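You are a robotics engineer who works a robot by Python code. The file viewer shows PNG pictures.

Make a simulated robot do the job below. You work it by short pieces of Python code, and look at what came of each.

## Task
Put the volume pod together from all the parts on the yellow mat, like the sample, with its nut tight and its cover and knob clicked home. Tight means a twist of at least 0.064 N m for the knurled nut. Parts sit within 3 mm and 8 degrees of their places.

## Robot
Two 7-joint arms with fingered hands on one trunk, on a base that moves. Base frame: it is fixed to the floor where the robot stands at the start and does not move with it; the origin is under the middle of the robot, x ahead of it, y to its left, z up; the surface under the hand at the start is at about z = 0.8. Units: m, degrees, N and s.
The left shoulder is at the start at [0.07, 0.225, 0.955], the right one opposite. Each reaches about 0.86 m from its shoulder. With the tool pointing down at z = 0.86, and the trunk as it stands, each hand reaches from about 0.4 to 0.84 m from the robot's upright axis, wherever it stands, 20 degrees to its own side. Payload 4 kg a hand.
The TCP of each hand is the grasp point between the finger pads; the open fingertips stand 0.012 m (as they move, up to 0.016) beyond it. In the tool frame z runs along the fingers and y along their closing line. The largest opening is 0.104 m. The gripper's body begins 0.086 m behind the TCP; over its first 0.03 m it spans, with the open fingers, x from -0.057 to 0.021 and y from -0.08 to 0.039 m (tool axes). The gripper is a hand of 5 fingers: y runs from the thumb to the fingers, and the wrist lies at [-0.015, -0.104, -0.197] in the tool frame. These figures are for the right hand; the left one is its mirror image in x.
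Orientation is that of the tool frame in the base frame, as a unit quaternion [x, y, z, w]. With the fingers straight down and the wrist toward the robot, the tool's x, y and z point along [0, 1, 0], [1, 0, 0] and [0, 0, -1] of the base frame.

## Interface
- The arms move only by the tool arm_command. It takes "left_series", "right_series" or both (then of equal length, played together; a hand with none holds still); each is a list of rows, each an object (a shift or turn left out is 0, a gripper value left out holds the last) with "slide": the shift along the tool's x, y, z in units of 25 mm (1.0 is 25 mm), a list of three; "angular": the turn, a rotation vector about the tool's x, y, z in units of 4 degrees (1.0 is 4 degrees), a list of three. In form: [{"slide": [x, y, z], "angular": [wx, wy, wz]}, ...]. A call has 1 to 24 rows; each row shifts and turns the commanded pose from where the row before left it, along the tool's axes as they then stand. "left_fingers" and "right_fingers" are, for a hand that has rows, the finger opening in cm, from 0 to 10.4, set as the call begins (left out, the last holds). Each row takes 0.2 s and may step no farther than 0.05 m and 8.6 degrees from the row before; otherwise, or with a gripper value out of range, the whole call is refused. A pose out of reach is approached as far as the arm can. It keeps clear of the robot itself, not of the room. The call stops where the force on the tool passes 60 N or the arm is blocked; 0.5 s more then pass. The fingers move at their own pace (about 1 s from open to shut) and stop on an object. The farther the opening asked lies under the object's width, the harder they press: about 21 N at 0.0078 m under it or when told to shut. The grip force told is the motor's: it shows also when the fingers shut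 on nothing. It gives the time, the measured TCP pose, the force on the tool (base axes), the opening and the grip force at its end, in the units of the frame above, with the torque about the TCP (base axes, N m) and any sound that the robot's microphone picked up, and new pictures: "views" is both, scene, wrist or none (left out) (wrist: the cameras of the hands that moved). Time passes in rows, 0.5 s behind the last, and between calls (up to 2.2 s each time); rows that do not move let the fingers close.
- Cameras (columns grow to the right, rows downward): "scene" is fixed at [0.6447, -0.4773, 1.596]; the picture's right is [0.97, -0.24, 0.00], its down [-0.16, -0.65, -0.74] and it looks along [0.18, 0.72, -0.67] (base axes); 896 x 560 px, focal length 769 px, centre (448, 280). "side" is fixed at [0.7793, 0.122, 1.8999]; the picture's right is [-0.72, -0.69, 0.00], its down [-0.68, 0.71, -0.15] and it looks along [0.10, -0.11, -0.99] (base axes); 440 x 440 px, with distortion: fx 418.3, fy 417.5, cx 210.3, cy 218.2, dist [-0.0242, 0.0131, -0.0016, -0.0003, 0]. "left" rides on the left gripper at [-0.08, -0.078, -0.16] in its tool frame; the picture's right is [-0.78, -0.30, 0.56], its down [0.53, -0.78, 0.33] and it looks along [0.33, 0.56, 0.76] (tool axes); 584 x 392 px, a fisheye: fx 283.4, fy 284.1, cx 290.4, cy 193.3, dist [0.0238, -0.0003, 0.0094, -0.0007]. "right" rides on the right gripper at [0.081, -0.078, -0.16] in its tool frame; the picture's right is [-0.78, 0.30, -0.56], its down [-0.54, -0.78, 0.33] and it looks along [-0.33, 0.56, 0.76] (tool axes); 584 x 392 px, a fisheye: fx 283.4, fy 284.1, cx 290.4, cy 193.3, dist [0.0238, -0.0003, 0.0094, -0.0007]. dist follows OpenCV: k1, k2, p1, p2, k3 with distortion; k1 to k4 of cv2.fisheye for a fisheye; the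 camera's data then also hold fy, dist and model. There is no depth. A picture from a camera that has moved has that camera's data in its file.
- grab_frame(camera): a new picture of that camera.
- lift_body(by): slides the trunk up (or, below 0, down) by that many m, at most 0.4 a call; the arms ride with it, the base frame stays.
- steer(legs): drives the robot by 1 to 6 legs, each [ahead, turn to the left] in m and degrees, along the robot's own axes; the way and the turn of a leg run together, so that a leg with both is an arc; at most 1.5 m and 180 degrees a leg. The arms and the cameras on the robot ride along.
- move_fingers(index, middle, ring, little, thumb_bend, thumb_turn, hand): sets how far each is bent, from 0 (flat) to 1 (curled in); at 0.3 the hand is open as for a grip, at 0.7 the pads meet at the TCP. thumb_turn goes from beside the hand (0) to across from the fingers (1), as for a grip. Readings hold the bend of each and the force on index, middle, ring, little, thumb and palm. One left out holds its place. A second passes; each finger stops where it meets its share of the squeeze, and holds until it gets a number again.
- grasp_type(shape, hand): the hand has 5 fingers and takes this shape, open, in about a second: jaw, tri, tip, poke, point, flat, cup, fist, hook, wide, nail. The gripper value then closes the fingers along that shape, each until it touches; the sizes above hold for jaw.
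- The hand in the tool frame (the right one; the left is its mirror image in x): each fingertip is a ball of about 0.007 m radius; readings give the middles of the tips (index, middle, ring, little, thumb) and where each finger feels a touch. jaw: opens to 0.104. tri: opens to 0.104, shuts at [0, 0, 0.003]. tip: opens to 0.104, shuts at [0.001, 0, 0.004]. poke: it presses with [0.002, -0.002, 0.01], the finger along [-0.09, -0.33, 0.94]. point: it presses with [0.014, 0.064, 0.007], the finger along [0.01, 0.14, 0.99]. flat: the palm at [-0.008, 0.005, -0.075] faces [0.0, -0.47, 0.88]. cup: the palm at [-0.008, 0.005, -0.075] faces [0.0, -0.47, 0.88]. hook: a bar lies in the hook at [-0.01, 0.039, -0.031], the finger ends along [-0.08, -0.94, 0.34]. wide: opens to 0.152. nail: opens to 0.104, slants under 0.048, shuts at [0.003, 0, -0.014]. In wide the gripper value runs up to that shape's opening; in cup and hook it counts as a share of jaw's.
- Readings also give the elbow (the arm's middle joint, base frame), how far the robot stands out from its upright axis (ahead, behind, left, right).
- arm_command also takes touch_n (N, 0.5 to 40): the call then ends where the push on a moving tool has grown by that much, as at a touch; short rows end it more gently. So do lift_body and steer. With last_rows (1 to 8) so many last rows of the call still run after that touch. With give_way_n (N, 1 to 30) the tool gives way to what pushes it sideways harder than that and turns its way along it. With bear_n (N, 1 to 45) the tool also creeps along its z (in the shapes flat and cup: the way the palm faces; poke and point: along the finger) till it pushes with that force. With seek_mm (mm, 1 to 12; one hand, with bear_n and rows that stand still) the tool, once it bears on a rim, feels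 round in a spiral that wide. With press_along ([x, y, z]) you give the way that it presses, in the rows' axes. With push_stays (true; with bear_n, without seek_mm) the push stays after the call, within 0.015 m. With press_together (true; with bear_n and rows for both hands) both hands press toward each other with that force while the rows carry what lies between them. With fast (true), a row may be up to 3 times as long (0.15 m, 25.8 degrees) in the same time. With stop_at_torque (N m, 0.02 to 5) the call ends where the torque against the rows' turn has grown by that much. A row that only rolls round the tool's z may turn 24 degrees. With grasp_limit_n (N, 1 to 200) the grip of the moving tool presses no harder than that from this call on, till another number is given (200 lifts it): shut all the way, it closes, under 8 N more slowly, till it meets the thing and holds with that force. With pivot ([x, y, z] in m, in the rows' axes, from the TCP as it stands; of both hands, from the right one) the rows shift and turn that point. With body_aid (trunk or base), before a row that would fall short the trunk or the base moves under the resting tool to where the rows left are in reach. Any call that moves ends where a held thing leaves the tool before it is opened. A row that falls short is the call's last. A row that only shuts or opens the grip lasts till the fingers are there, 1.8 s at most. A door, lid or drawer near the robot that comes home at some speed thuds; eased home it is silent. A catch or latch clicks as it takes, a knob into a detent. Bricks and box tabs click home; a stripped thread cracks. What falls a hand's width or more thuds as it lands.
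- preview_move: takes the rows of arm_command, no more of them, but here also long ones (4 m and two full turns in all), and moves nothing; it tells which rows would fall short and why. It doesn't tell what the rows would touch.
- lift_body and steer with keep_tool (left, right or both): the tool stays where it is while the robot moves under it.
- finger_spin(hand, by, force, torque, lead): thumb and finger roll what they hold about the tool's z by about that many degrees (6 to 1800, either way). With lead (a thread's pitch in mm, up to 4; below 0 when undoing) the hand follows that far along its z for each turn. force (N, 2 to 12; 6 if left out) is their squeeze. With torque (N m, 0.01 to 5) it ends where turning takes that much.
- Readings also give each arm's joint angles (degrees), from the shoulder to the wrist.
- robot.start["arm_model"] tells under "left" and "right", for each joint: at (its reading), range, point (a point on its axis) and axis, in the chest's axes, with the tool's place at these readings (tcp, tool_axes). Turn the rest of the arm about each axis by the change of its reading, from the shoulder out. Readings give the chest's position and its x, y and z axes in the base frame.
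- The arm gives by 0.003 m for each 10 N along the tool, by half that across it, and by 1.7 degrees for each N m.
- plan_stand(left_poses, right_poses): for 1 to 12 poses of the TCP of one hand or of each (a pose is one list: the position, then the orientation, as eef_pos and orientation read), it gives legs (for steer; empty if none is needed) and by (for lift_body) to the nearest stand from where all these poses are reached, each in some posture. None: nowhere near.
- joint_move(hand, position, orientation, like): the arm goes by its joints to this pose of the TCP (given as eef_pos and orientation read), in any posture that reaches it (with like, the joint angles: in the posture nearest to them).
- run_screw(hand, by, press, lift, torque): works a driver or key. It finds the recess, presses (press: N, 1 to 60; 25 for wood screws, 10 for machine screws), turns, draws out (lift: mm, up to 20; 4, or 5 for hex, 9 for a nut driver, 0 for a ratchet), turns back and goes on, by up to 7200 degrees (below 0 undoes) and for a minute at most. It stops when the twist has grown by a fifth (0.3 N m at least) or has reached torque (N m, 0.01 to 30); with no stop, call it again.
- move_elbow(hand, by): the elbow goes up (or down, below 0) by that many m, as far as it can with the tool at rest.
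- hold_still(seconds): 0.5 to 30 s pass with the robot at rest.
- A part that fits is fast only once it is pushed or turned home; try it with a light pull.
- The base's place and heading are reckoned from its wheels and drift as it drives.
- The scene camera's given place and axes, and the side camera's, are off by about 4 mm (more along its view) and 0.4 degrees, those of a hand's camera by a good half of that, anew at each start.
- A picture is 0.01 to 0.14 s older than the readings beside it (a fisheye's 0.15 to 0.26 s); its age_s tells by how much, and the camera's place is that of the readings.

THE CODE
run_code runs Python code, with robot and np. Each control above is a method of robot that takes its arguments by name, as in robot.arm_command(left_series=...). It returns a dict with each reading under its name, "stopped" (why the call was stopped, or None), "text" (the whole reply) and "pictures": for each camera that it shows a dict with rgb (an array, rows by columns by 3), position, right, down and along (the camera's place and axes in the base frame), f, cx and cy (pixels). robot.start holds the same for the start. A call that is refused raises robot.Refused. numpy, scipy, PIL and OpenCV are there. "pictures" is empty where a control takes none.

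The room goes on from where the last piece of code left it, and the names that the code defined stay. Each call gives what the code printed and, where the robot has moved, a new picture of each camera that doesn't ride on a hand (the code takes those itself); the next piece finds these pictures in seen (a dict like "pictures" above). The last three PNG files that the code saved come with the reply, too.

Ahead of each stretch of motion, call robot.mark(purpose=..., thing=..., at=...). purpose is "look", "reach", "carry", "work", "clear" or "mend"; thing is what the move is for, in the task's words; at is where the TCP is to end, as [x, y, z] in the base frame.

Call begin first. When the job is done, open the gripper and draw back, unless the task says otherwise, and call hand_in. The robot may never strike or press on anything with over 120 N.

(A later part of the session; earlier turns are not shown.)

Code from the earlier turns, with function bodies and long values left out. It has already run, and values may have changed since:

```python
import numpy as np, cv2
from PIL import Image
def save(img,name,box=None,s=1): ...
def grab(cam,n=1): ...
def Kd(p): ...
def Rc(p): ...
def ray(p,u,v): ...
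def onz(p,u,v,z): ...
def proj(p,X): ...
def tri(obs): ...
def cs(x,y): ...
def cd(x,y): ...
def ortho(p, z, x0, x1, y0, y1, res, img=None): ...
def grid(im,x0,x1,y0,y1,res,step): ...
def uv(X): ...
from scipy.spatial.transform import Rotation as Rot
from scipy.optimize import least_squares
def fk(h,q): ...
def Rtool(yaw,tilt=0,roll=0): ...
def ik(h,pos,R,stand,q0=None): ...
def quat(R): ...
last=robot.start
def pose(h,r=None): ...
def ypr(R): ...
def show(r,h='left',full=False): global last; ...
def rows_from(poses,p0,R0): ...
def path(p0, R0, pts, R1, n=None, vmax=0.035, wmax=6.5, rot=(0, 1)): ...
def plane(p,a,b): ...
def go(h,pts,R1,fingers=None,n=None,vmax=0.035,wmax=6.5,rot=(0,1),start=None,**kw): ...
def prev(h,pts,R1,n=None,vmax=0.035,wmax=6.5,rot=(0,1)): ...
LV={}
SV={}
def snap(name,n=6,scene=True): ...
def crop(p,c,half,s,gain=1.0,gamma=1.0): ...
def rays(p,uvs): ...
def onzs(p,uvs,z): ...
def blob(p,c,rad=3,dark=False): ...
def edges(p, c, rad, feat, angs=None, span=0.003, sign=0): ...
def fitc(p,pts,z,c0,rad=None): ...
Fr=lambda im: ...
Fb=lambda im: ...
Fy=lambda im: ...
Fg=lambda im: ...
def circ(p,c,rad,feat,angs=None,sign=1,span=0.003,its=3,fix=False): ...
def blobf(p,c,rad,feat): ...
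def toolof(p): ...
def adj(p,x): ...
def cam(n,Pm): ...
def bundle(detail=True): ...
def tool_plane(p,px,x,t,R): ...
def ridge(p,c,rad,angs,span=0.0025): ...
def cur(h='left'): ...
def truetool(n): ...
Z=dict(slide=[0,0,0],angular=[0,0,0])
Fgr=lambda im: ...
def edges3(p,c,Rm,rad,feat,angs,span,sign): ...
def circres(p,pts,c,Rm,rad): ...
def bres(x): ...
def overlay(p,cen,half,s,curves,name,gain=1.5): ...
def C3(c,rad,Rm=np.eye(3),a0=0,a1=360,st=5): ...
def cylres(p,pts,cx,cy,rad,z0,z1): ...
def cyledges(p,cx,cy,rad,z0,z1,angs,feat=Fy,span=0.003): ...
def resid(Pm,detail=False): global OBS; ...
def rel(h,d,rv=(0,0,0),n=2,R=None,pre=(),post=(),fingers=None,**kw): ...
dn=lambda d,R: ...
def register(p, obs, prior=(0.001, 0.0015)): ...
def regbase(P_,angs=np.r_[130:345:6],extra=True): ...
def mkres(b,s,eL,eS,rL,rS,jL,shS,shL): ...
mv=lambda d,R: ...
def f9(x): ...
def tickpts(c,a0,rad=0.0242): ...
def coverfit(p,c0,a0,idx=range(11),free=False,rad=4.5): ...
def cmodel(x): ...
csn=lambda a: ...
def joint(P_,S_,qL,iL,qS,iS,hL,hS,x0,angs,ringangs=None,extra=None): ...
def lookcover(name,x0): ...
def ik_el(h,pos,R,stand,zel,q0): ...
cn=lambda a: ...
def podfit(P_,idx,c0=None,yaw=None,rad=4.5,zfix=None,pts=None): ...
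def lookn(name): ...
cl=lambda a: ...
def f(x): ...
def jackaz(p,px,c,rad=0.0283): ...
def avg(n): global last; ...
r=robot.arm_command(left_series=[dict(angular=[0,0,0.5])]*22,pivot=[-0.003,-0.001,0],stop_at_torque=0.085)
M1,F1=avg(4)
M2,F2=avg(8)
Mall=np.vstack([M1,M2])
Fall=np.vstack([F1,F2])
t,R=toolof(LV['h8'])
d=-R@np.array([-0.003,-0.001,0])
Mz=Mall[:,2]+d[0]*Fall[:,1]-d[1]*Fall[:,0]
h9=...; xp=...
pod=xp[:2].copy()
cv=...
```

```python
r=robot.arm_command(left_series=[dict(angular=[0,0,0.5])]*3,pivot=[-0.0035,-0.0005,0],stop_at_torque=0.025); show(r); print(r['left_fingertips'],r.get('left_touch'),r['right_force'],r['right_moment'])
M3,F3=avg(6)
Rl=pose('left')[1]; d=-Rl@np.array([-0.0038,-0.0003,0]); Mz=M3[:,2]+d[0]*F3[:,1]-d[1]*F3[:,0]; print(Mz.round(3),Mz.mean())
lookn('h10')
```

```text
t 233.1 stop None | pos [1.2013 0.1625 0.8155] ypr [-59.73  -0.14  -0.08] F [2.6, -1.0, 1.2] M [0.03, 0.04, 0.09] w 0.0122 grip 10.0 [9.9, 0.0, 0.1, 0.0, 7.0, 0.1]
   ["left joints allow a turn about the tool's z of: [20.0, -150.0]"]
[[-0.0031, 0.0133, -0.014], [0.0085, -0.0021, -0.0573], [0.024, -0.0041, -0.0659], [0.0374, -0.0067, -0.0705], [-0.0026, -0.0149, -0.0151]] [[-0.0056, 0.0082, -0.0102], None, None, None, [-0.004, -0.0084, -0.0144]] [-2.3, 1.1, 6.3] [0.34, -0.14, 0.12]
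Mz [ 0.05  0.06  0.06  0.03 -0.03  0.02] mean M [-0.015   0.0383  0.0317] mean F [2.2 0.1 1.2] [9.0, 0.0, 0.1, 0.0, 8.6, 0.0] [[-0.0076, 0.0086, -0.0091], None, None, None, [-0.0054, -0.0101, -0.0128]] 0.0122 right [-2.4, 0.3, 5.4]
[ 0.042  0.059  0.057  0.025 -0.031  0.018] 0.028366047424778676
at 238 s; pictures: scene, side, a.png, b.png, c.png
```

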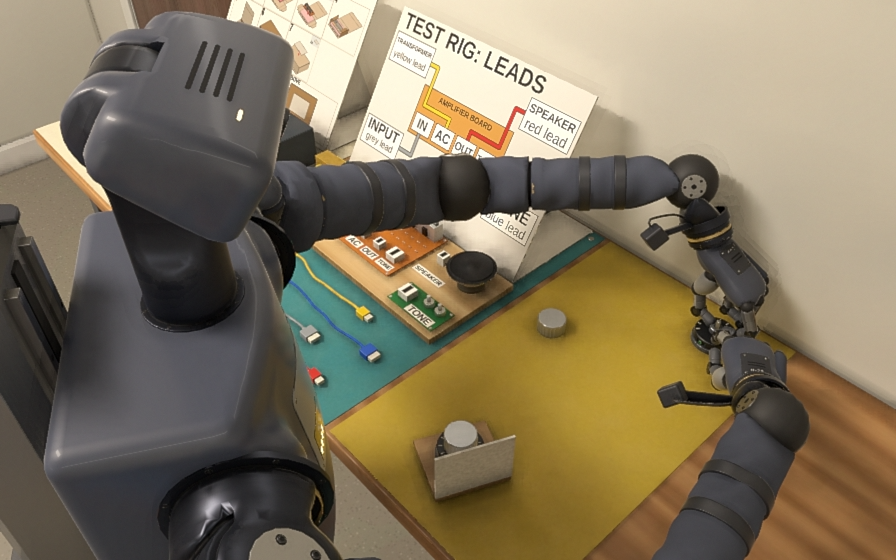

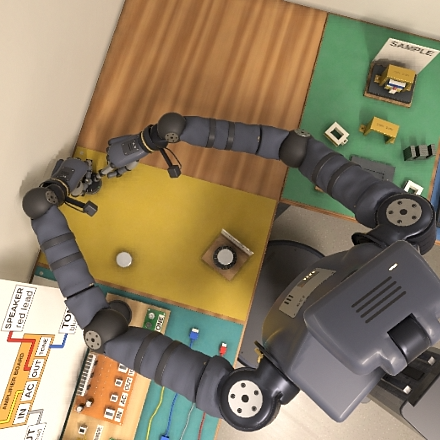

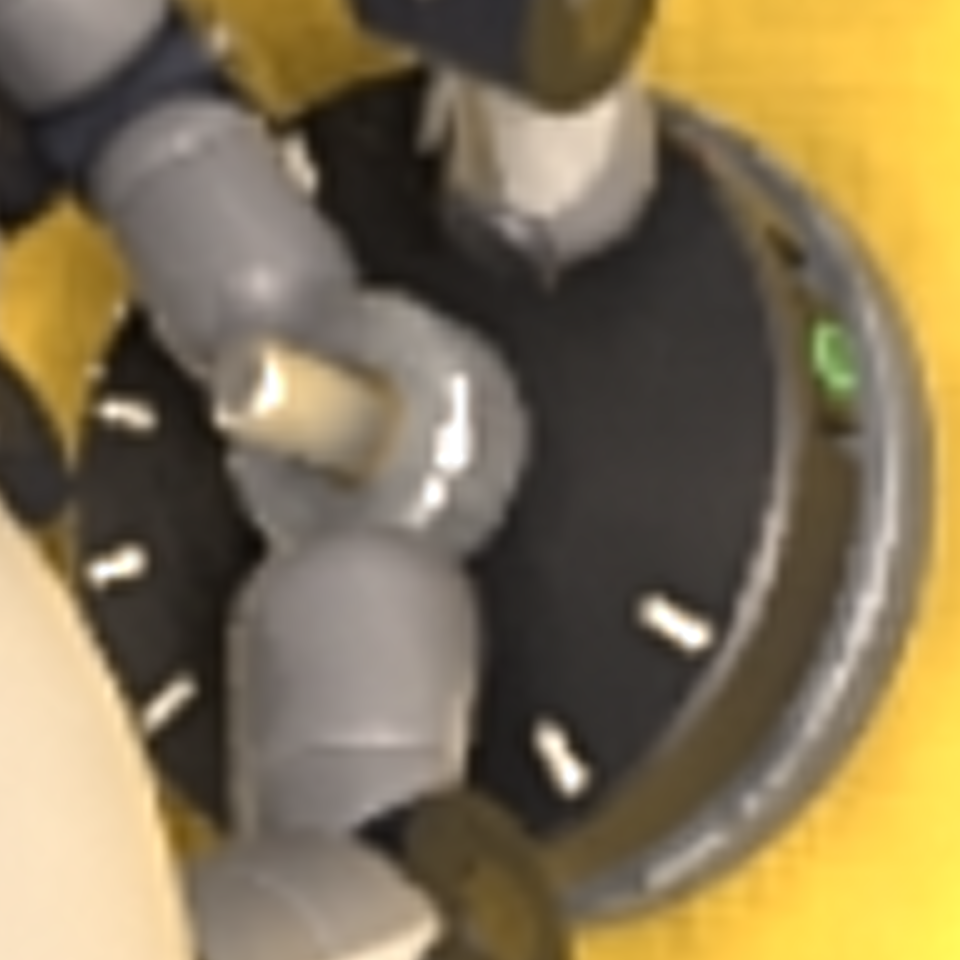

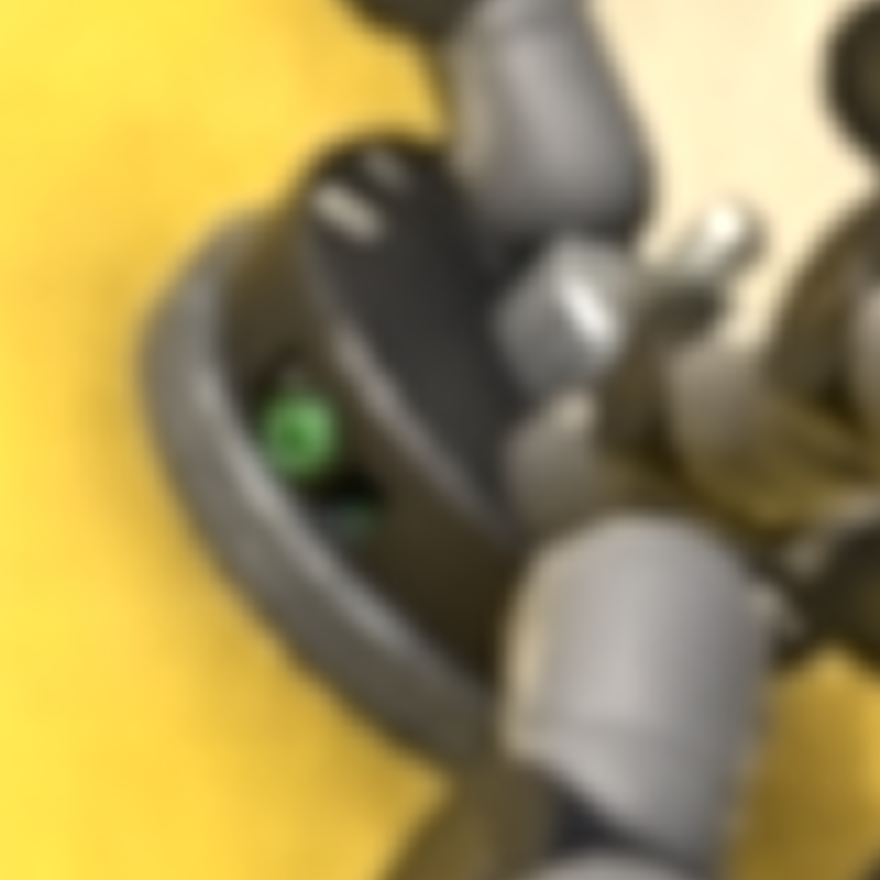

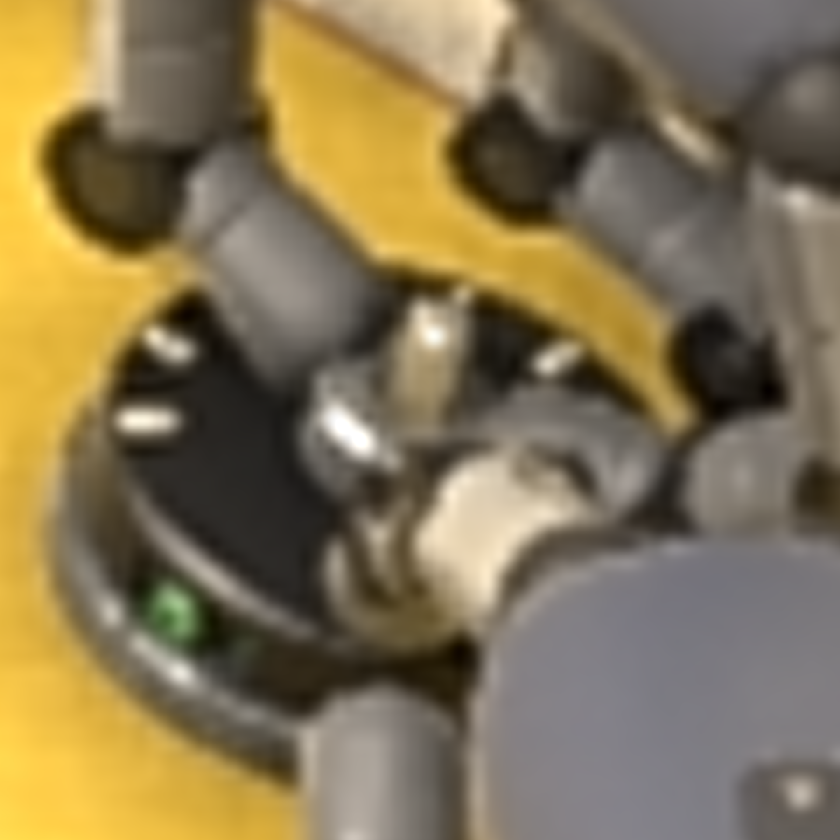

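```python
print([l for l in last['text'].split('\n') if 'heard' in l])
xp,h10=podfit(LV['h10'],[0,1,4,5,6],pts=cl([(675,622),(560,760),(168,702),(117,567),(125,412)]),yaw=np.radians(199),rad=4.5)
print('jack',jackaz(h10,cl([835,360]),xp[:2]))
t,R=toolof(LV['h10'])
nb=cl([(380,288),(440,310),(495,355),(523,410),(525,470),(505,520),(470,555)]); nt=cl([(455,385),(455,450),(425,515),(270,540),(235,490),(228,460)])
s_=least_squares(lambda x:np.r_[circres(h10,nt,np.r_[x[:2],x[2]+0.0073],np.eye(3),0.0086),cylres(h10,nb,x[0],x[1],0.009,x[2],x[2]+0.0073),(proj(h10,np.r_[x[:2],xp[2]+0.0185])[0]-cl([248,385]))/1.5],np.r_[xp[:3]],x_scale=.001); print('nut',s_.x,s_.x-xp[:3],s_.fun.round(1),'in tool',R.T@(s_.x-t))
nutc=s_.x.copy()
cv=[(cmodel(np.r_[xp,0,0])[0],(255,0,0)),(C3(xp[:3],0.0288),(0,255,255)),(C3(nutc+[0,0,0.0073],0.0087,st=10),(0,255,0)),(C3(nutc,0.009,st=10),(255,0,255))]
overlay(h10,(305,242),48,10,cv,'a.png',1.9)
pod=xp[:2].copy(); podyaw=xp[3]
tr,Rr0=pose('right'); print('right tip',tr+Rr0@np.array(last['right_touch'][0])-np.r_[pod,0])
```

```text
[]
pod [1.1945 0.1601 0.8198] 200.0 in tool [-0.006  -0.0012 -0.0078] res [-0.2  0.4 -0.  -0.1 23.  -7.4 -0.2  1.  -0.5 -0.   1.3] sd [0.0004 0.0001 0.0006]
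jack (np.float64(197.6), np.float64(0.8111))
nut [1.1932 0.1598 0.8213] [-0.0013 -0.0003  0.0015] [-0.2  0.1  0.4  0.2  0.6  0.8  0.5  0.6 -0.2  0.2  0.7  0.6  0.   0.6  0.7] in tool [-0.0073 -0.0016 -0.0093]
right tip [-0.0109 -0.0185  0.8197]
at 238 s; pictures: a.png
```

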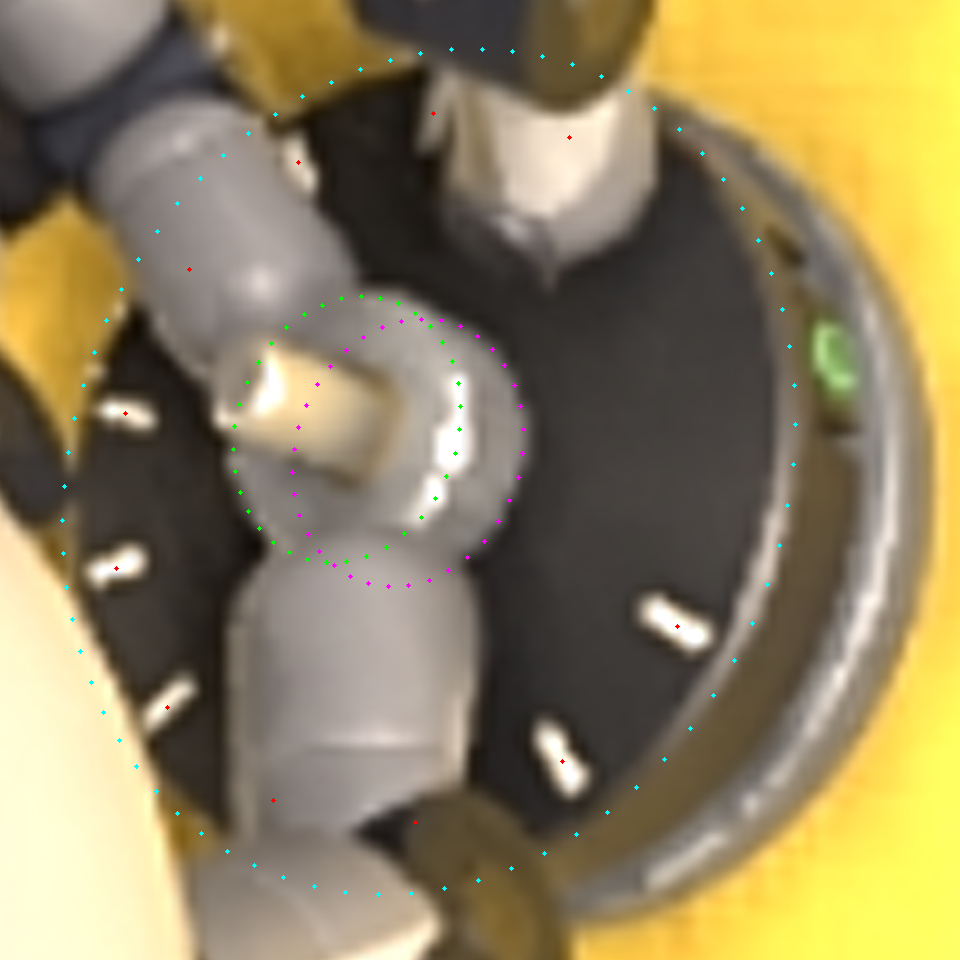

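```python
t0,R0t=toolof(LV['h10']); Rg=Rtool(-10); ax_t=np.array([-0.0025,-0.0008,0]); a0=t0+R0t@ax_t
robot.mark(purpose='work',thing='regrip the knurled nut to test its twist',at=(np.r_[pod,0.8125]-Rg@ax_t).tolist())
r=robot.arm_command(left_series=[Z,Z],left_fingers=2.6); show(r)
poses=[];N=10
for i in range(1,N+1):
    sh=np.clip(i/4,0,1); e=i/N; e=0.4*e+0.6*e*e*(3-2*e)
    Ri=R0t@Rot.from_rotvec(Rot.from_matrix(R0t.T@Rg).as_rotvec()*e).as_matrix()
    c=np.r_[a0[:2]+(pod-a0[:2])*sh,t0[2]+0.002*np.sin(np.pi*i/N*0.85)]; poses.append((c-Ri@ax_t,Ri))
r=robot.arm_command(left_series=rows_from(poses,t0,R0t)); show(r); print(r['left_fingertips'],r['right_force'])
tr,Rr0=pose('right')
r=robot.arm_command(right_series=[Z]*5,bear_n=9,press_along=(Rr0.T@np.array([0,0,-1.])).tolist(),push_stays=True); show(r,'right'); show(r)
lookn('h11'); xp,h11=podfit(LV['h11'],[2,3,7,8],c0=pod,rad=5)
```

```text
t 239.8 stop None | pos [1.2002 0.1629 0.8137] ypr [-59.87  -0.14  -0.08] F [-0.3, 0.6, -0.3] M [0.03, 0.04, -0.01] w 0.0243 grip 0.1 [0.0, 0.0, 0.0, 0.0, 0.1, 0.0]
   ["left joints allow a turn about the tool's z of: [20.0, -150.0]"]
t 242.3 stop None | pos [1.1964 0.1622 0.8145] ypr [-10.14   0.42  -0.21] F [-0.1, 0.2, -0.3] M [-0.01, 0.0, 0.04] w 0.0261 grip 0.1 [0.0, 0.0, 0.0, 0.0, 0.0, 0.1]
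   ["left joints allow a turn about the tool's z of: [80.0, -100.0]"]
[[-0.0021, 0.0211, -0.0133], [0.0091, -0.0045, -0.0473], [0.0253, -0.0073, -0.0546], [0.0367, -0.0084, -0.0614], [-0.0027, -0.0211, -0.0151]] [-1.0, -1.4, 6.1]
t 243.7 stop None | pos [1.1679 0.0833 0.8005] ypr [61.99 23.21 -0.04] F [-2.2, -2.1, 7.5] M [0.46, -0.18, 0.05] w 0.0002 grip 0.0 [8.2, 0.0, 0.1, 0.1, 0.0, 0.0]
   ["right joints allow a turn about the tool's z of: [100.0, -40.0]"]
t 243.7 stop None | pos [1.1958 0.1624 0.8148] ypr [-10.23   0.43  -0.21] F [0.8, 0.5, 0.0] M [0.03, -0.01, 0.01] w 0.0261 grip 0.1 [0.0, 0.0, 0.1, 0.0, 0.0, 0.1]
   ["right joints allow a turn about the tool's z of: [100.0, -40.0]"]
pod [1.1942 0.1613 0.8209] 199.9 in tool [-0.0021 -0.0014 -0.0078] res [-0.2  1.   3.1 -6.3 -0.5 -0.3 -0.3  0.6  2.4] sd [0.0005 0.0003 0.0008]
at 244 s; pictures: scene, side, a.png, b.png, c.png
```

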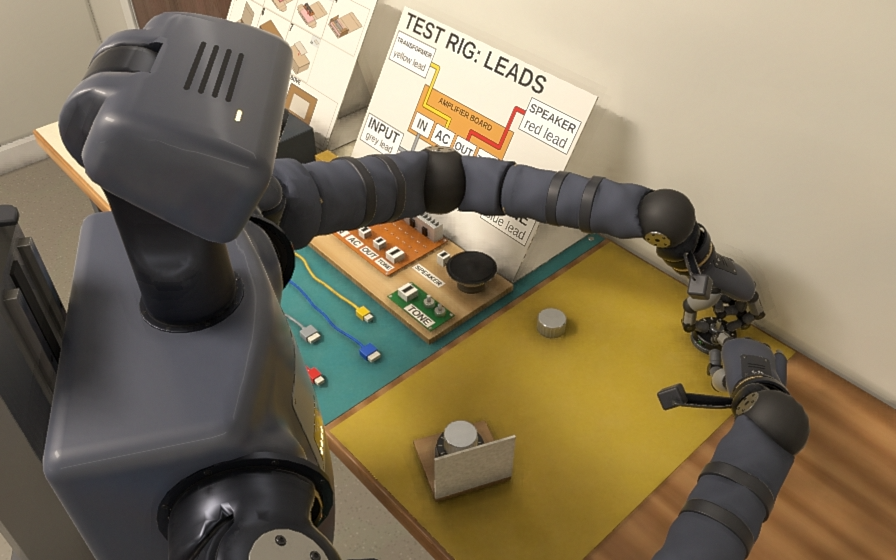

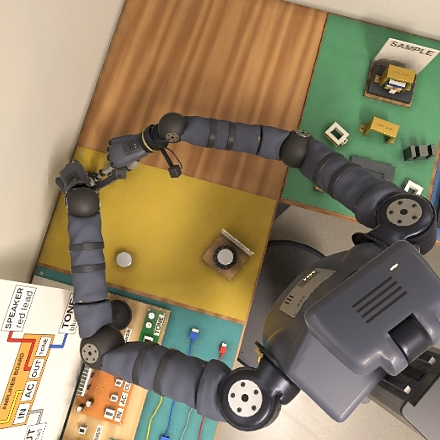

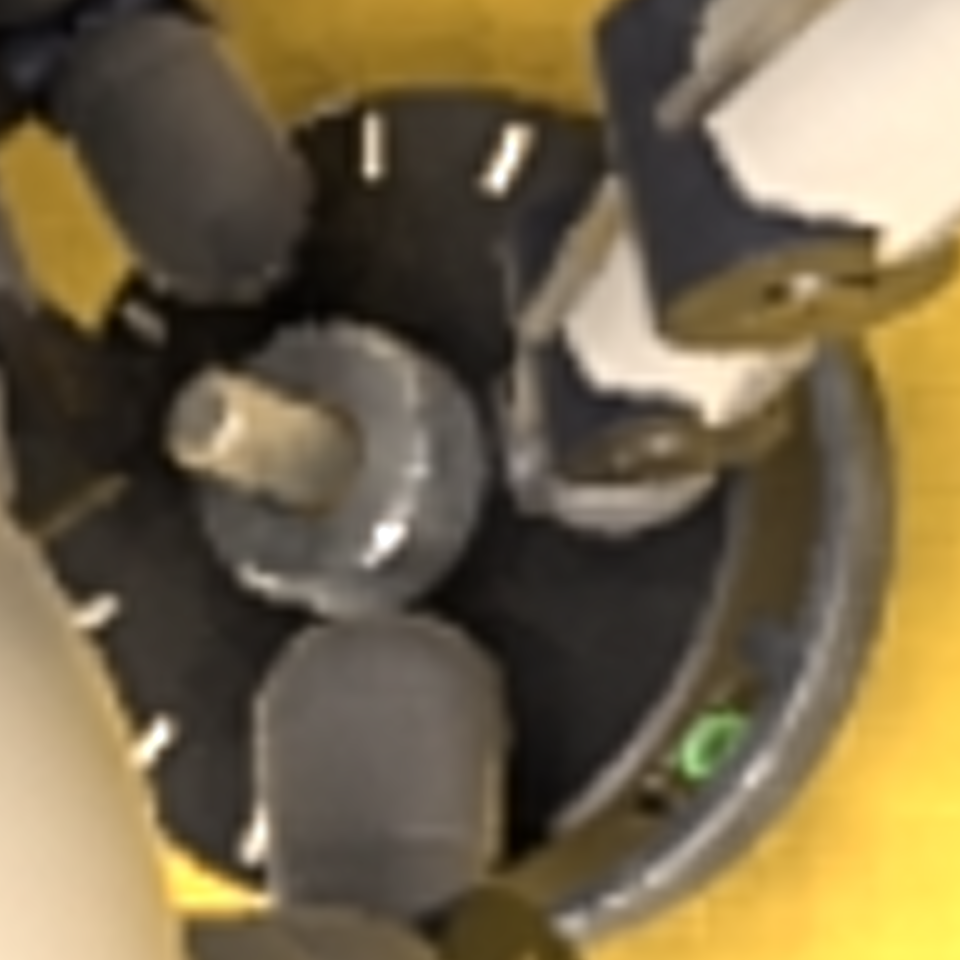

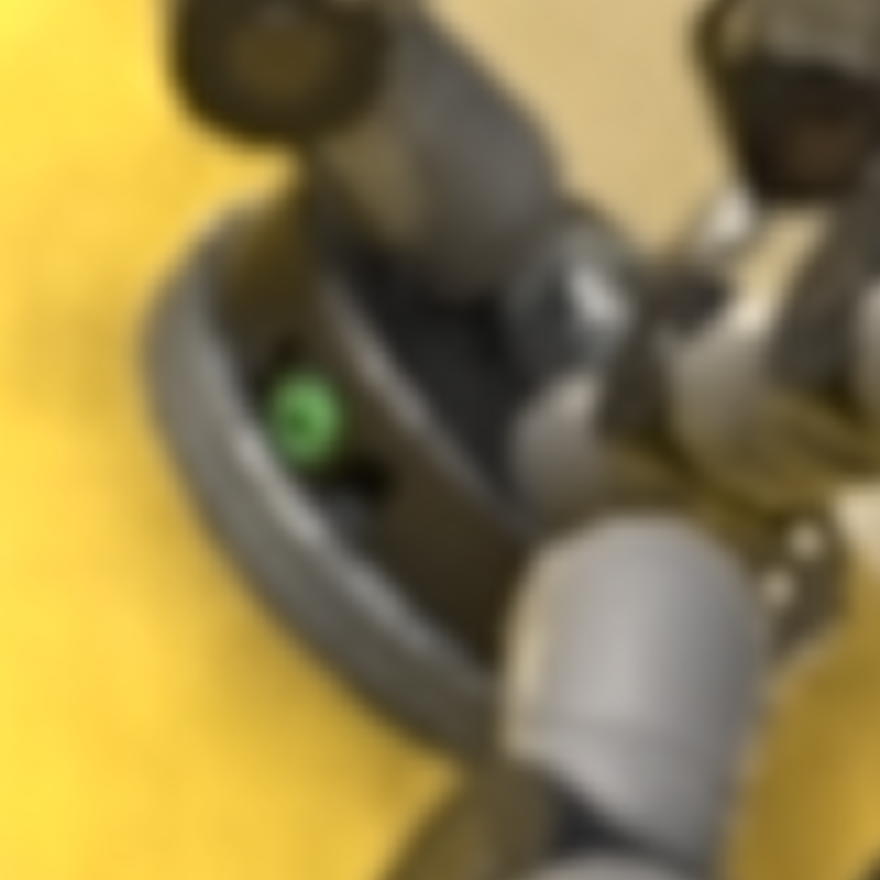

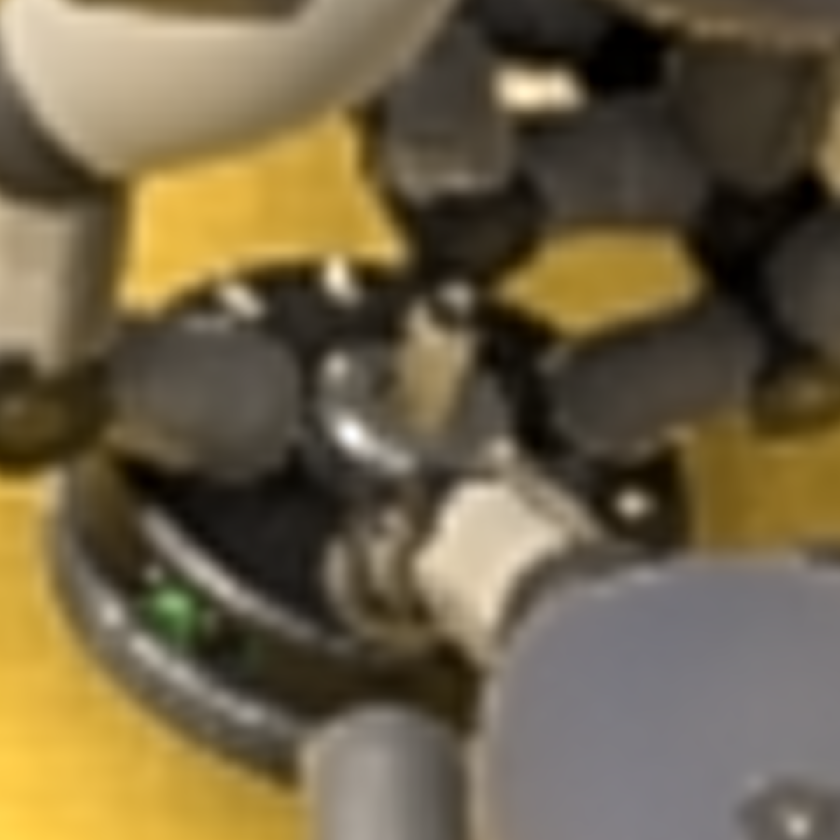

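```python
robot.mark(purpose='work',thing='tighten the knurled nut',at=[1.196,0.162,0.8125])
r=robot.arm_command(left_series=[dict(slide=[0.0005/0.025,0,0.0007/0.025])]+[dict(slide=[0,0,0.0006/0.025])]*2,touch_n=1.2); show(r)
r=robot.arm_command(left_series=[Z]*6,left_fingers=0,grasp_limit_n=10); show(r); print(r['left_fingertips'],r.get('left_touch'))
r=robot.arm_command(left_series=[dict(angular=[0,0,0.5])]*16,pivot=[-0.0027,-0.001,0],stop_at_torque=0.08); show(r); print(r['left_fingertips'],r.get('left_touch'),r['right_force'],r['right_moment'])
def avg(n):
    global last
    Ms=[];Fs=[]
    for i in range(n):
        r=robot.hold_still(seconds=0.5); last=r; Ms.append(r['left_moment']); Fs.append(r['left_force'])
        if 'heard' in r['text']: print([l for l in r['text'].split('\n') if 'heard' in l])
    Ms=np.array(Ms);Fs=np.array(Fs); print('Mz',Ms[:,2],'mean M',Ms.mean(0),'mean F',Fs.mean(0),r['left_finger forces'],r.get('left_touch'),r['left_gripper_width'],'right',r['right_force']); return Ms,Fs
M4,F4=avg(5)
Rl=pose('left')[1]; d=-Rl@np.array([-0.003,-0.001,0]); Mz=M4[:,2]+d[0]*F4[:,1]-d[1]*F4[:,0]; print(Mz.round(3),Mz.mean())
lookn('h12')
```

```text
t 245.0 stop stopped in row 3 (left hand): the force on the tool changed by as much as was asked; the commanded pose now lies on the row's line, as far along as the tool got | pos [1.1947 0.164  0.8143] ypr [-10.23   0.43  -0.21] F [-0.6, 0.5, 1.9] M [0.0, -0.01, -0.03] w 0.0261 grip 0.0 [0.9, 0.0, 0.1, 0.0, 0.4, 0.0]
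   ["left joints allow a turn about the tool's z of: [80.0, -100.0]", "stopped in row 3 (left hand): the force on the tool changed by as much as was asked; the commanded pose now lies on the row's line, as far along as the tool got"]
t 247.1 stop None | pos [1.1951 0.1645 0.8148] ypr [-9.66  0.01 -0.16] F [0.4, 0.2, 0.9] M [0.0, 0.0, 0.06] w 0.0126 grip 4.2 [5.5, 0.1, 0.0, 0.0, 4.2, 0.0]
   ["left joints allow a turn about the tool's z of: [80.0, -100.0]"]
[[-0.003, 0.0134, -0.014], [0.0089, -0.0029, -0.0555], [0.0253, -0.0059, -0.0629], [0.0361, -0.0077, -0.0683], [-0.0036, -0.0151, -0.0148]] [[-0.0052, 0.0089, -0.0122], None, None, None, [-0.002, -0.0086, -0.0153]]
t 251.8 stop None | pos [1.198  0.1627 0.8149] ypr [-41.48   0.21  -0.09] F [3.2, 1.2, 1.5] M [-0.02, 0.03, 0.06] w 0.0119 grip 10.1 [9.5, 0.0, 0.1, 0.1, 6.3, 0.1]
   ["left joints allow a turn about the tool's z of: [40.0, -130.0]"]
[[-0.0034, 0.0132, -0.0132], [0.009, -0.0014, -0.0591], [0.0248, -0.0037, -0.0654], [0.0372, -0.0066, -0.0709], [-0.0025, -0.0141, -0.0151]] [[-0.0047, 0.0074, -0.0103], None, None, None, [-0.0057, -0.0091, -0.0121]] [-1.1, -0.2, 8.6] [0.48, -0.16, 0.11]
Mz [0.02 0.03 0.04 0.06 0.03] mean M [-0.004  0.046  0.036] mean F [3.1  0.74 1.04] [8.5, 0.0, 0.0, 0.0, 6.8, 0.0] [[-0.0058, 0.0075, -0.0112], None, None, None, [-0.005, -0.0094, -0.0141]] 0.012 right [-2.6, -0.9, 8.3]
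[0.019 0.026 0.039 0.057 0.026] 0.03318946989811083
at 255 s; pictures: scene, side, a.png, b.png, c.png
```

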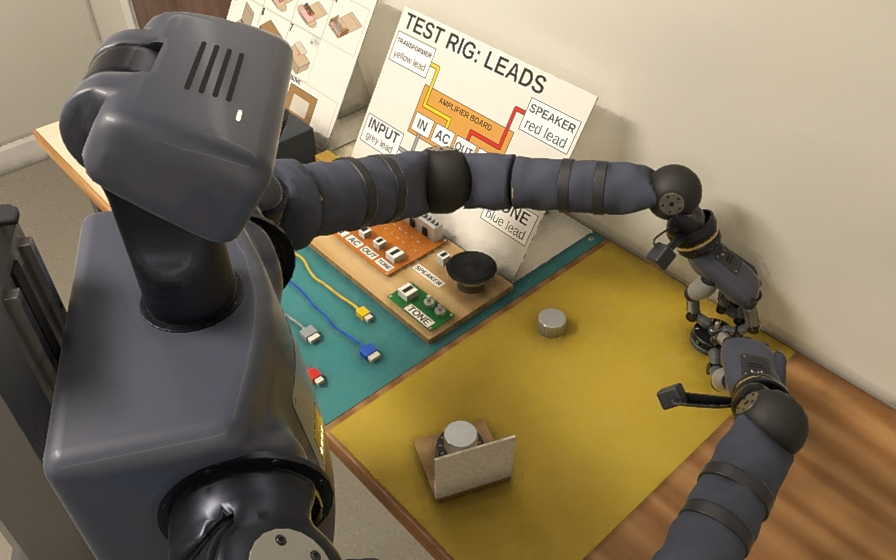

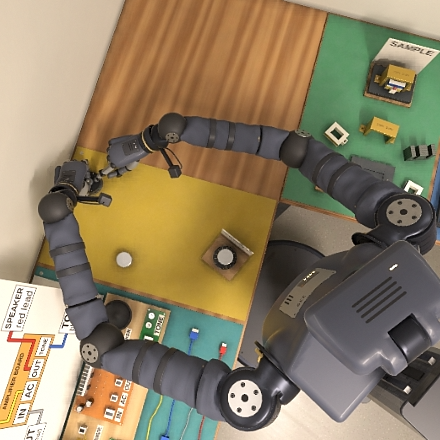

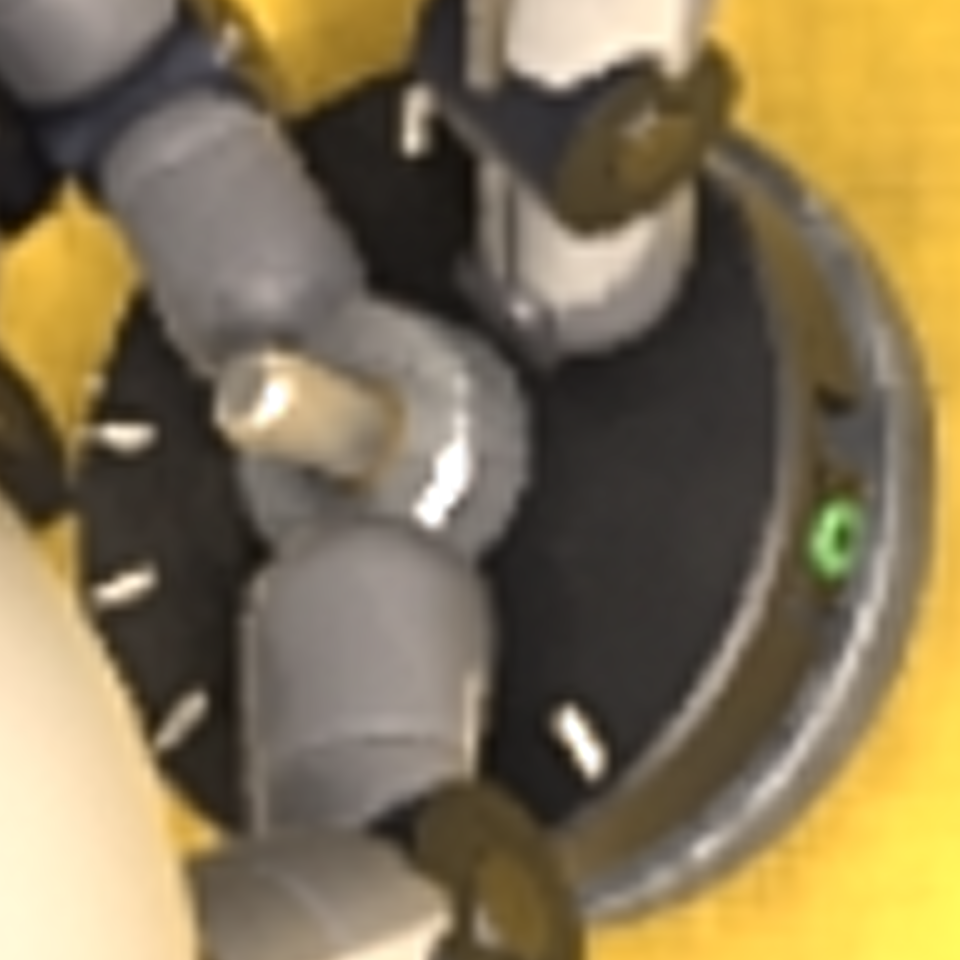

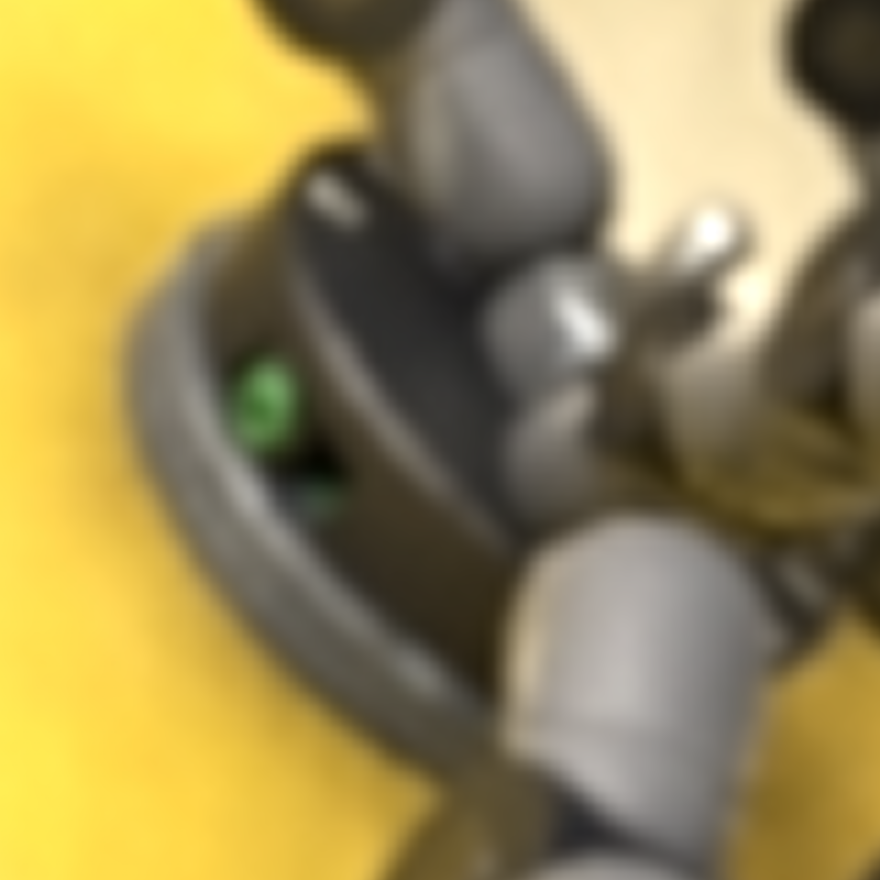

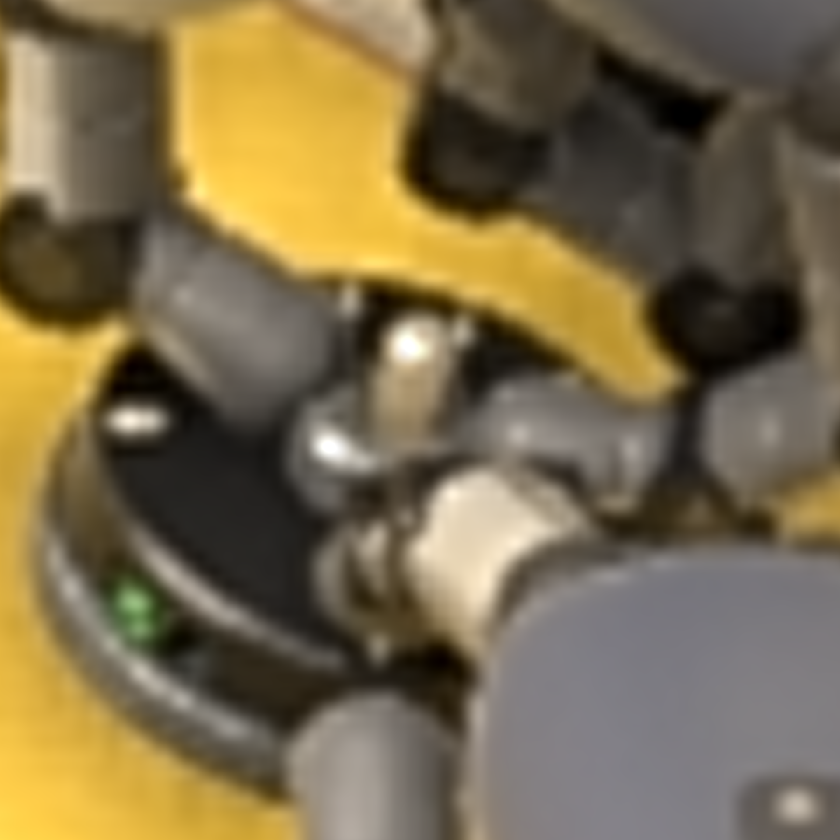

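```python
xp,h12=podfit(LV['h12'],[0,3,4,5,8],pts=cl([(578,741),(180,722),(125,587),(125,435),(416,122)]),yaw=np.radians(193),rad=4.2)
print('jack',jackaz(h12,cl([836,538]),xp[:2]))
pod=xp[:2].copy(); podyaw=xp[3]
tr,Rr0=pose('right'); d=tr+Rr0@np.array(last['right_touch'][0])-np.r_[pod,0]; print('right touch',d,np.hypot(*d[:2]),np.degrees(np.arctan2(d[1],d[0])),last['right_touch'],last['right_mean force'],last['left_mean force'])
cv=[(cmodel(np.r_[xp,0,0])[0],(255,0,0)),(C3(xp[:3],0.0288),(0,255,255)),(C3(xp[:3]+[0,0,0.0073],0.0087,st=10),(0,255,0)),(C3(xp[:3],0.009,st=10),(255,0,255))]
overlay(h12,(305,242),48,10,cv,'a.png',1.9)
```

```text
pod [1.192  0.1596 0.8183] 194.8 in tool [-0.0055 -0.0006 -0.0066] res [-0.4  0.7 11.4 -3.6 -0.6  1.   0.   0.4 -0.1 -0.9 -0.2] sd [0.0004 0.0001 0.0006]
jack (np.float64(191.7), np.float64(0.8091))
right touch [-0.0091 -0.0202  0.8208] 0.02210683900368225 -114.25304512216745 [[0.0132, 0.0606, 0.0042], None, None, None, None] [-1.69, -0.61, 8.62] [2.19, 1.31, 1.34]
at 255 s; pictures: a.png
```

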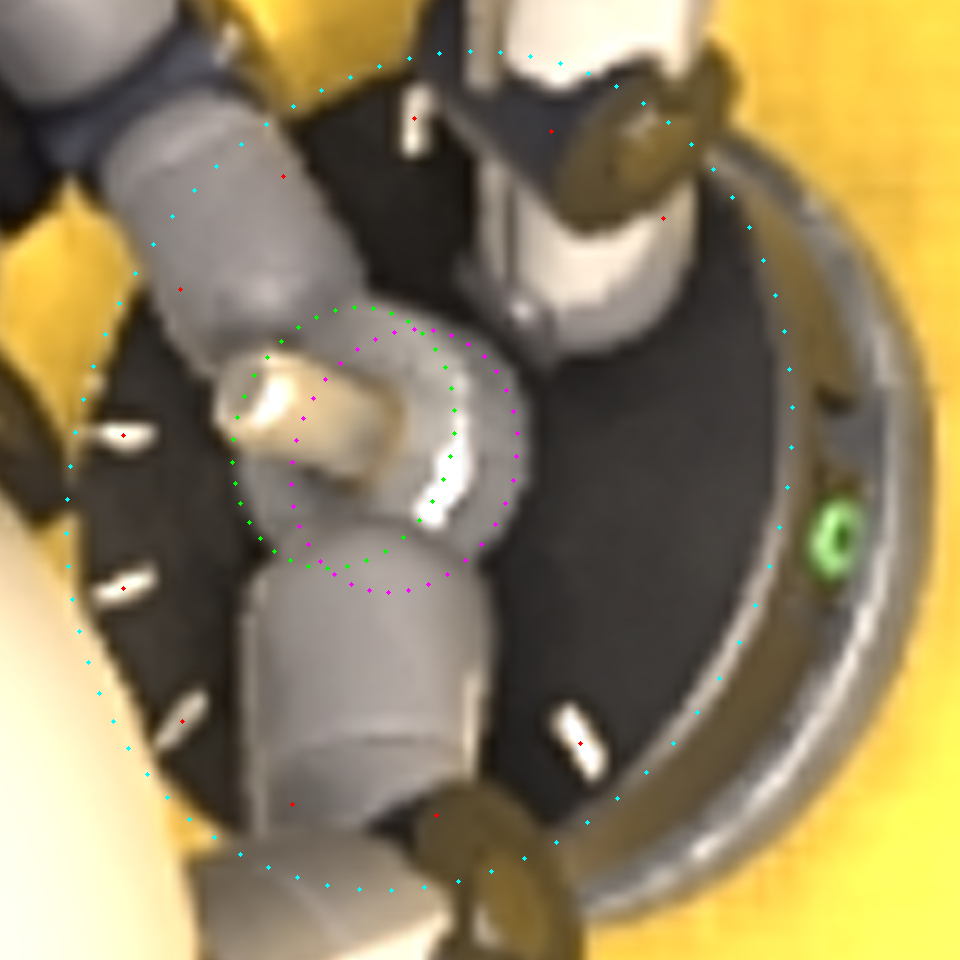

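```python
r = lookn('h13')
print(pod, podyaw)
```

```text
[1.192  0.1596] 3.3994579572496817
at 255 s; pictures: a.png, b.png, c.png
```

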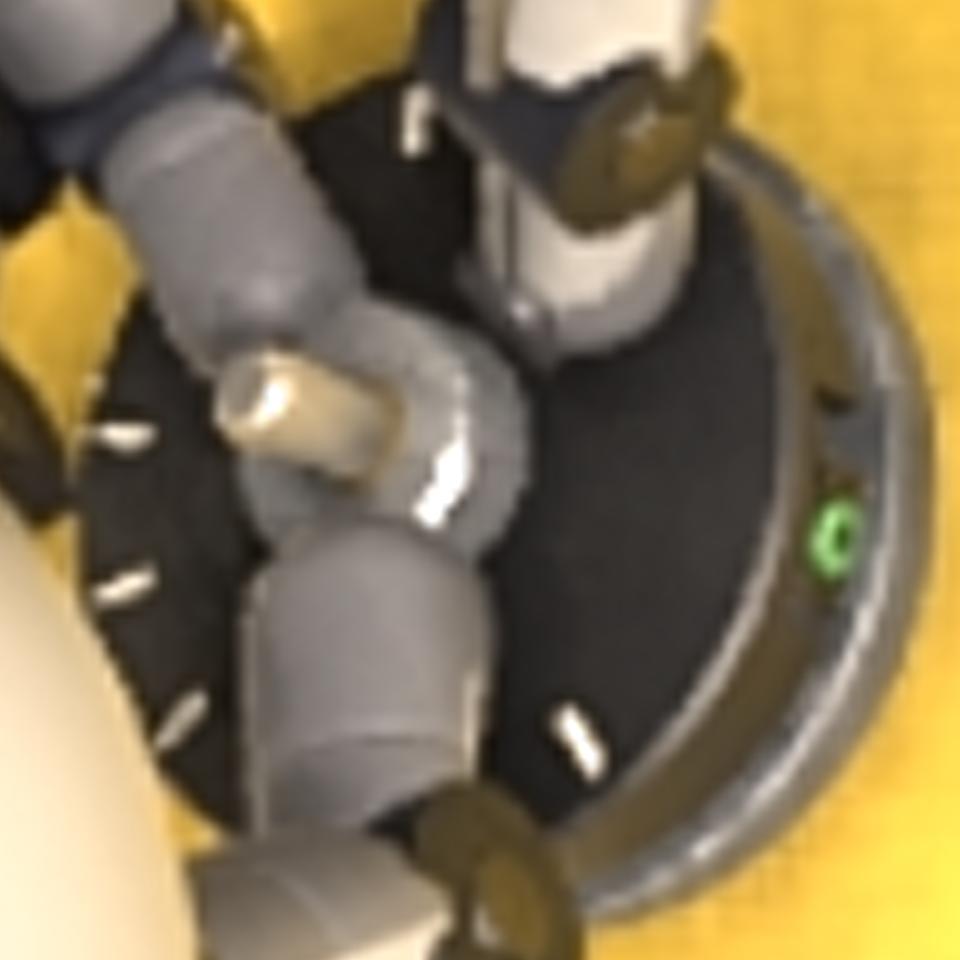

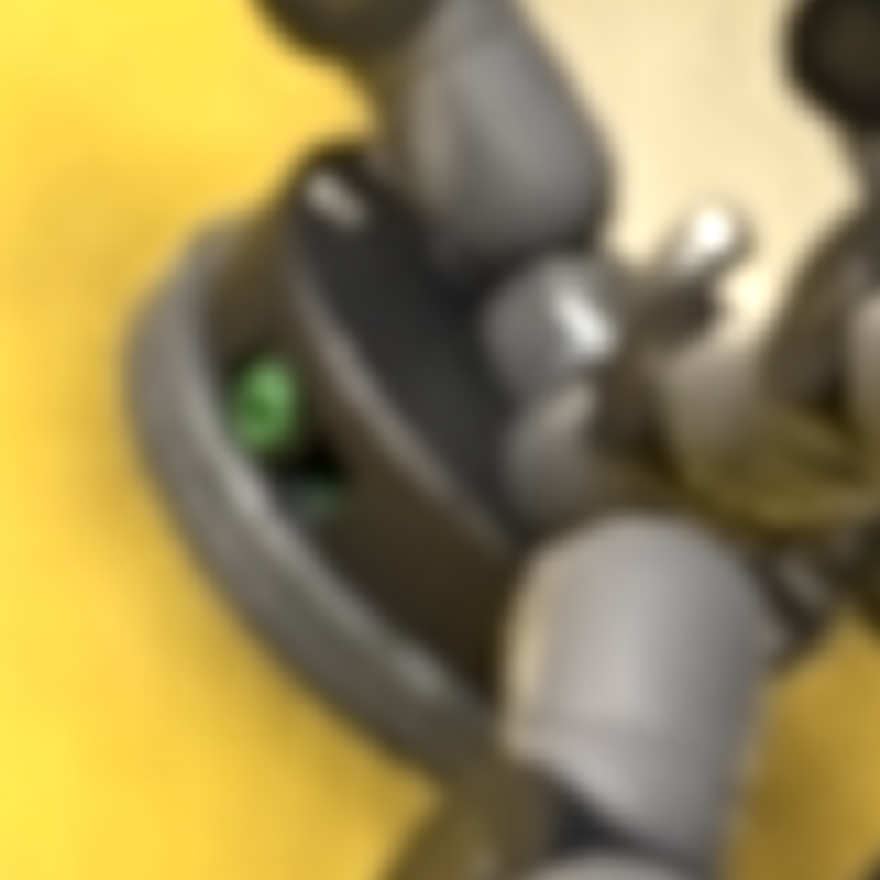

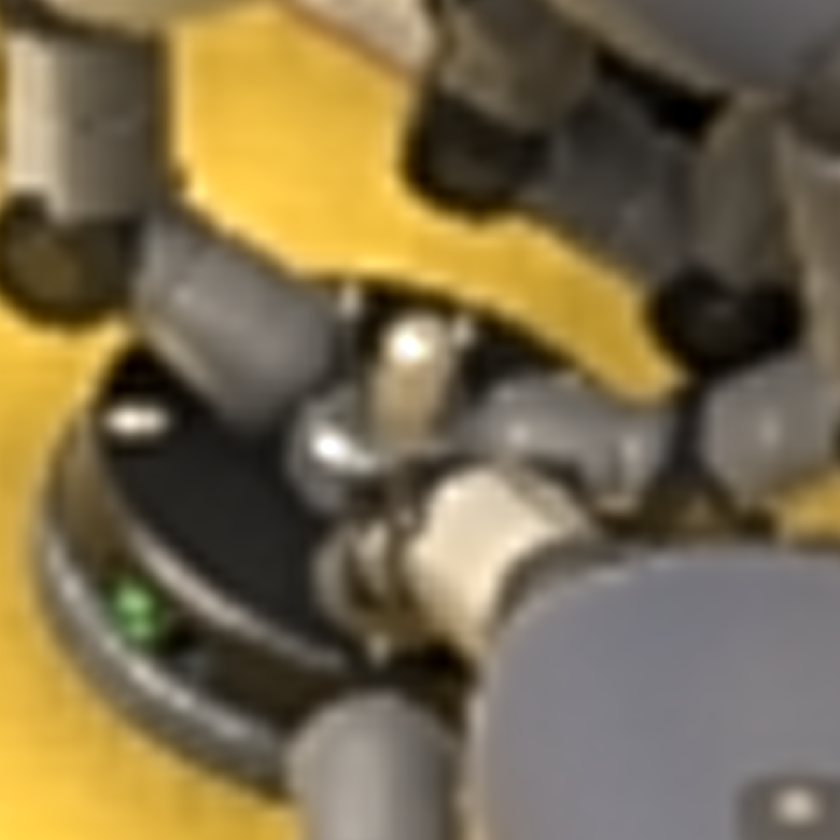

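```python
print(last['text'])
print(toolof(LV['h13']))
Image.fromarray(np.clip(LV['h13']['rgb'],0,255).astype(np.uint8)).resize((1168,784)).save('a.png')
Image.fromarray(np.clip(SV['h13']['rgb'],0,255).astype(np.uint8)).save('b.png')
```

```text
time: 254.8
left_eef_pos: [1.1979, 0.163, 0.8139]
left_orientation: [0.913, 0.407, 0.001, 0.002]
left_force: [2.7, 0.0, 1.0]
left_mean force: [2.19, 1.31, 1.34]
left_moment: [0.0, 0.06, 0.03]
left_gripper_width: 0.012
left_finger_force: 10.3
left_shape: nail
left_bend: [0.74, 1.0, 1.0, 1.0, 0.5, 1.0]
left_finger forces: [8.5, 0.0, 0.0, 0.0, 6.8, 0.0]
left_fingertips: [[-0.0038, 0.0116, -0.0138], [0.009, -0.0014, -0.0591], [0.0248, -0.0037, -0.0654], [0.0372, -0.0066, -0.0709], [-0.0031, -0.015, -0.0148]]
left_touch: [[-0.0058, 0.0075, -0.0112], -, -, -, [-0.005, -0.0094, -0.0141]]
left_joint angles: [67.9, 30.5, -62.1, 66.3, 74.8, -60.1, -14.4]
left_elbow: [0.8495, 0.3797, 0.985]
right_eef_pos: [1.1677, 0.0826, 0.8007]
right_orientation: [0.237, 0.95, 0.196, 0.05]
right_force: [-2.6, -0.9, 8.3]
right_mean force: [-1.69, -0.61, 8.62]
right_still pressing with: 9
right_moment: [0.48, -0.18, 0.09]
right_gripper_width: 0.0
right_finger_force: 0.0
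right_shape: point
right_bend: [0.29, 1.0, 1.0, 1.0, 0.99, 0.87]
right_finger forces: [8.8, 0.0, 0.0, 0.0, 0.0, 0.0]
right_fingertips: [[0.0145, 0.063, 0.0006], [-0.0096, -0.0071, -0.0572], [-0.025, -0.0087, -0.0628], [-0.0364, -0.0097, -0.0664], [0.0185, 0.0307, -0.0267]]
right_touch: [[0.0132, 0.0606, 0.0042], -, -, -, -]
right_joint angles: [54.0, 9.3, -49.9, 65.2, 72.2, -45.1, -33.0]
right_elbow: [0.8515, -0.2621, 0.9026]
trunk travel left (down, up): [-0.581, 0.359]
robot x, y, heading: [0.509, 0.0012, -0.1]
stands out: [0.748, 0.27, 0.456, 0.344]
chest position: [0.5072, 0.0006, 1.0845]
chest axes: [[1.0, 0.0045, 0.001], [-0.0045, 1.0, 0.0002], [-0.001, -0.0002, 1.0]]
(array([1.1962, 0.1632, 0.8117]), array([[ 0.6698,  0.7426,  0.0028],
       [ 0.7425, -0.6697, -0.003 ],
       [-0.0003,  0.0041, -1.    ]]))
at 255 s; pictures: a.png, b.png
```

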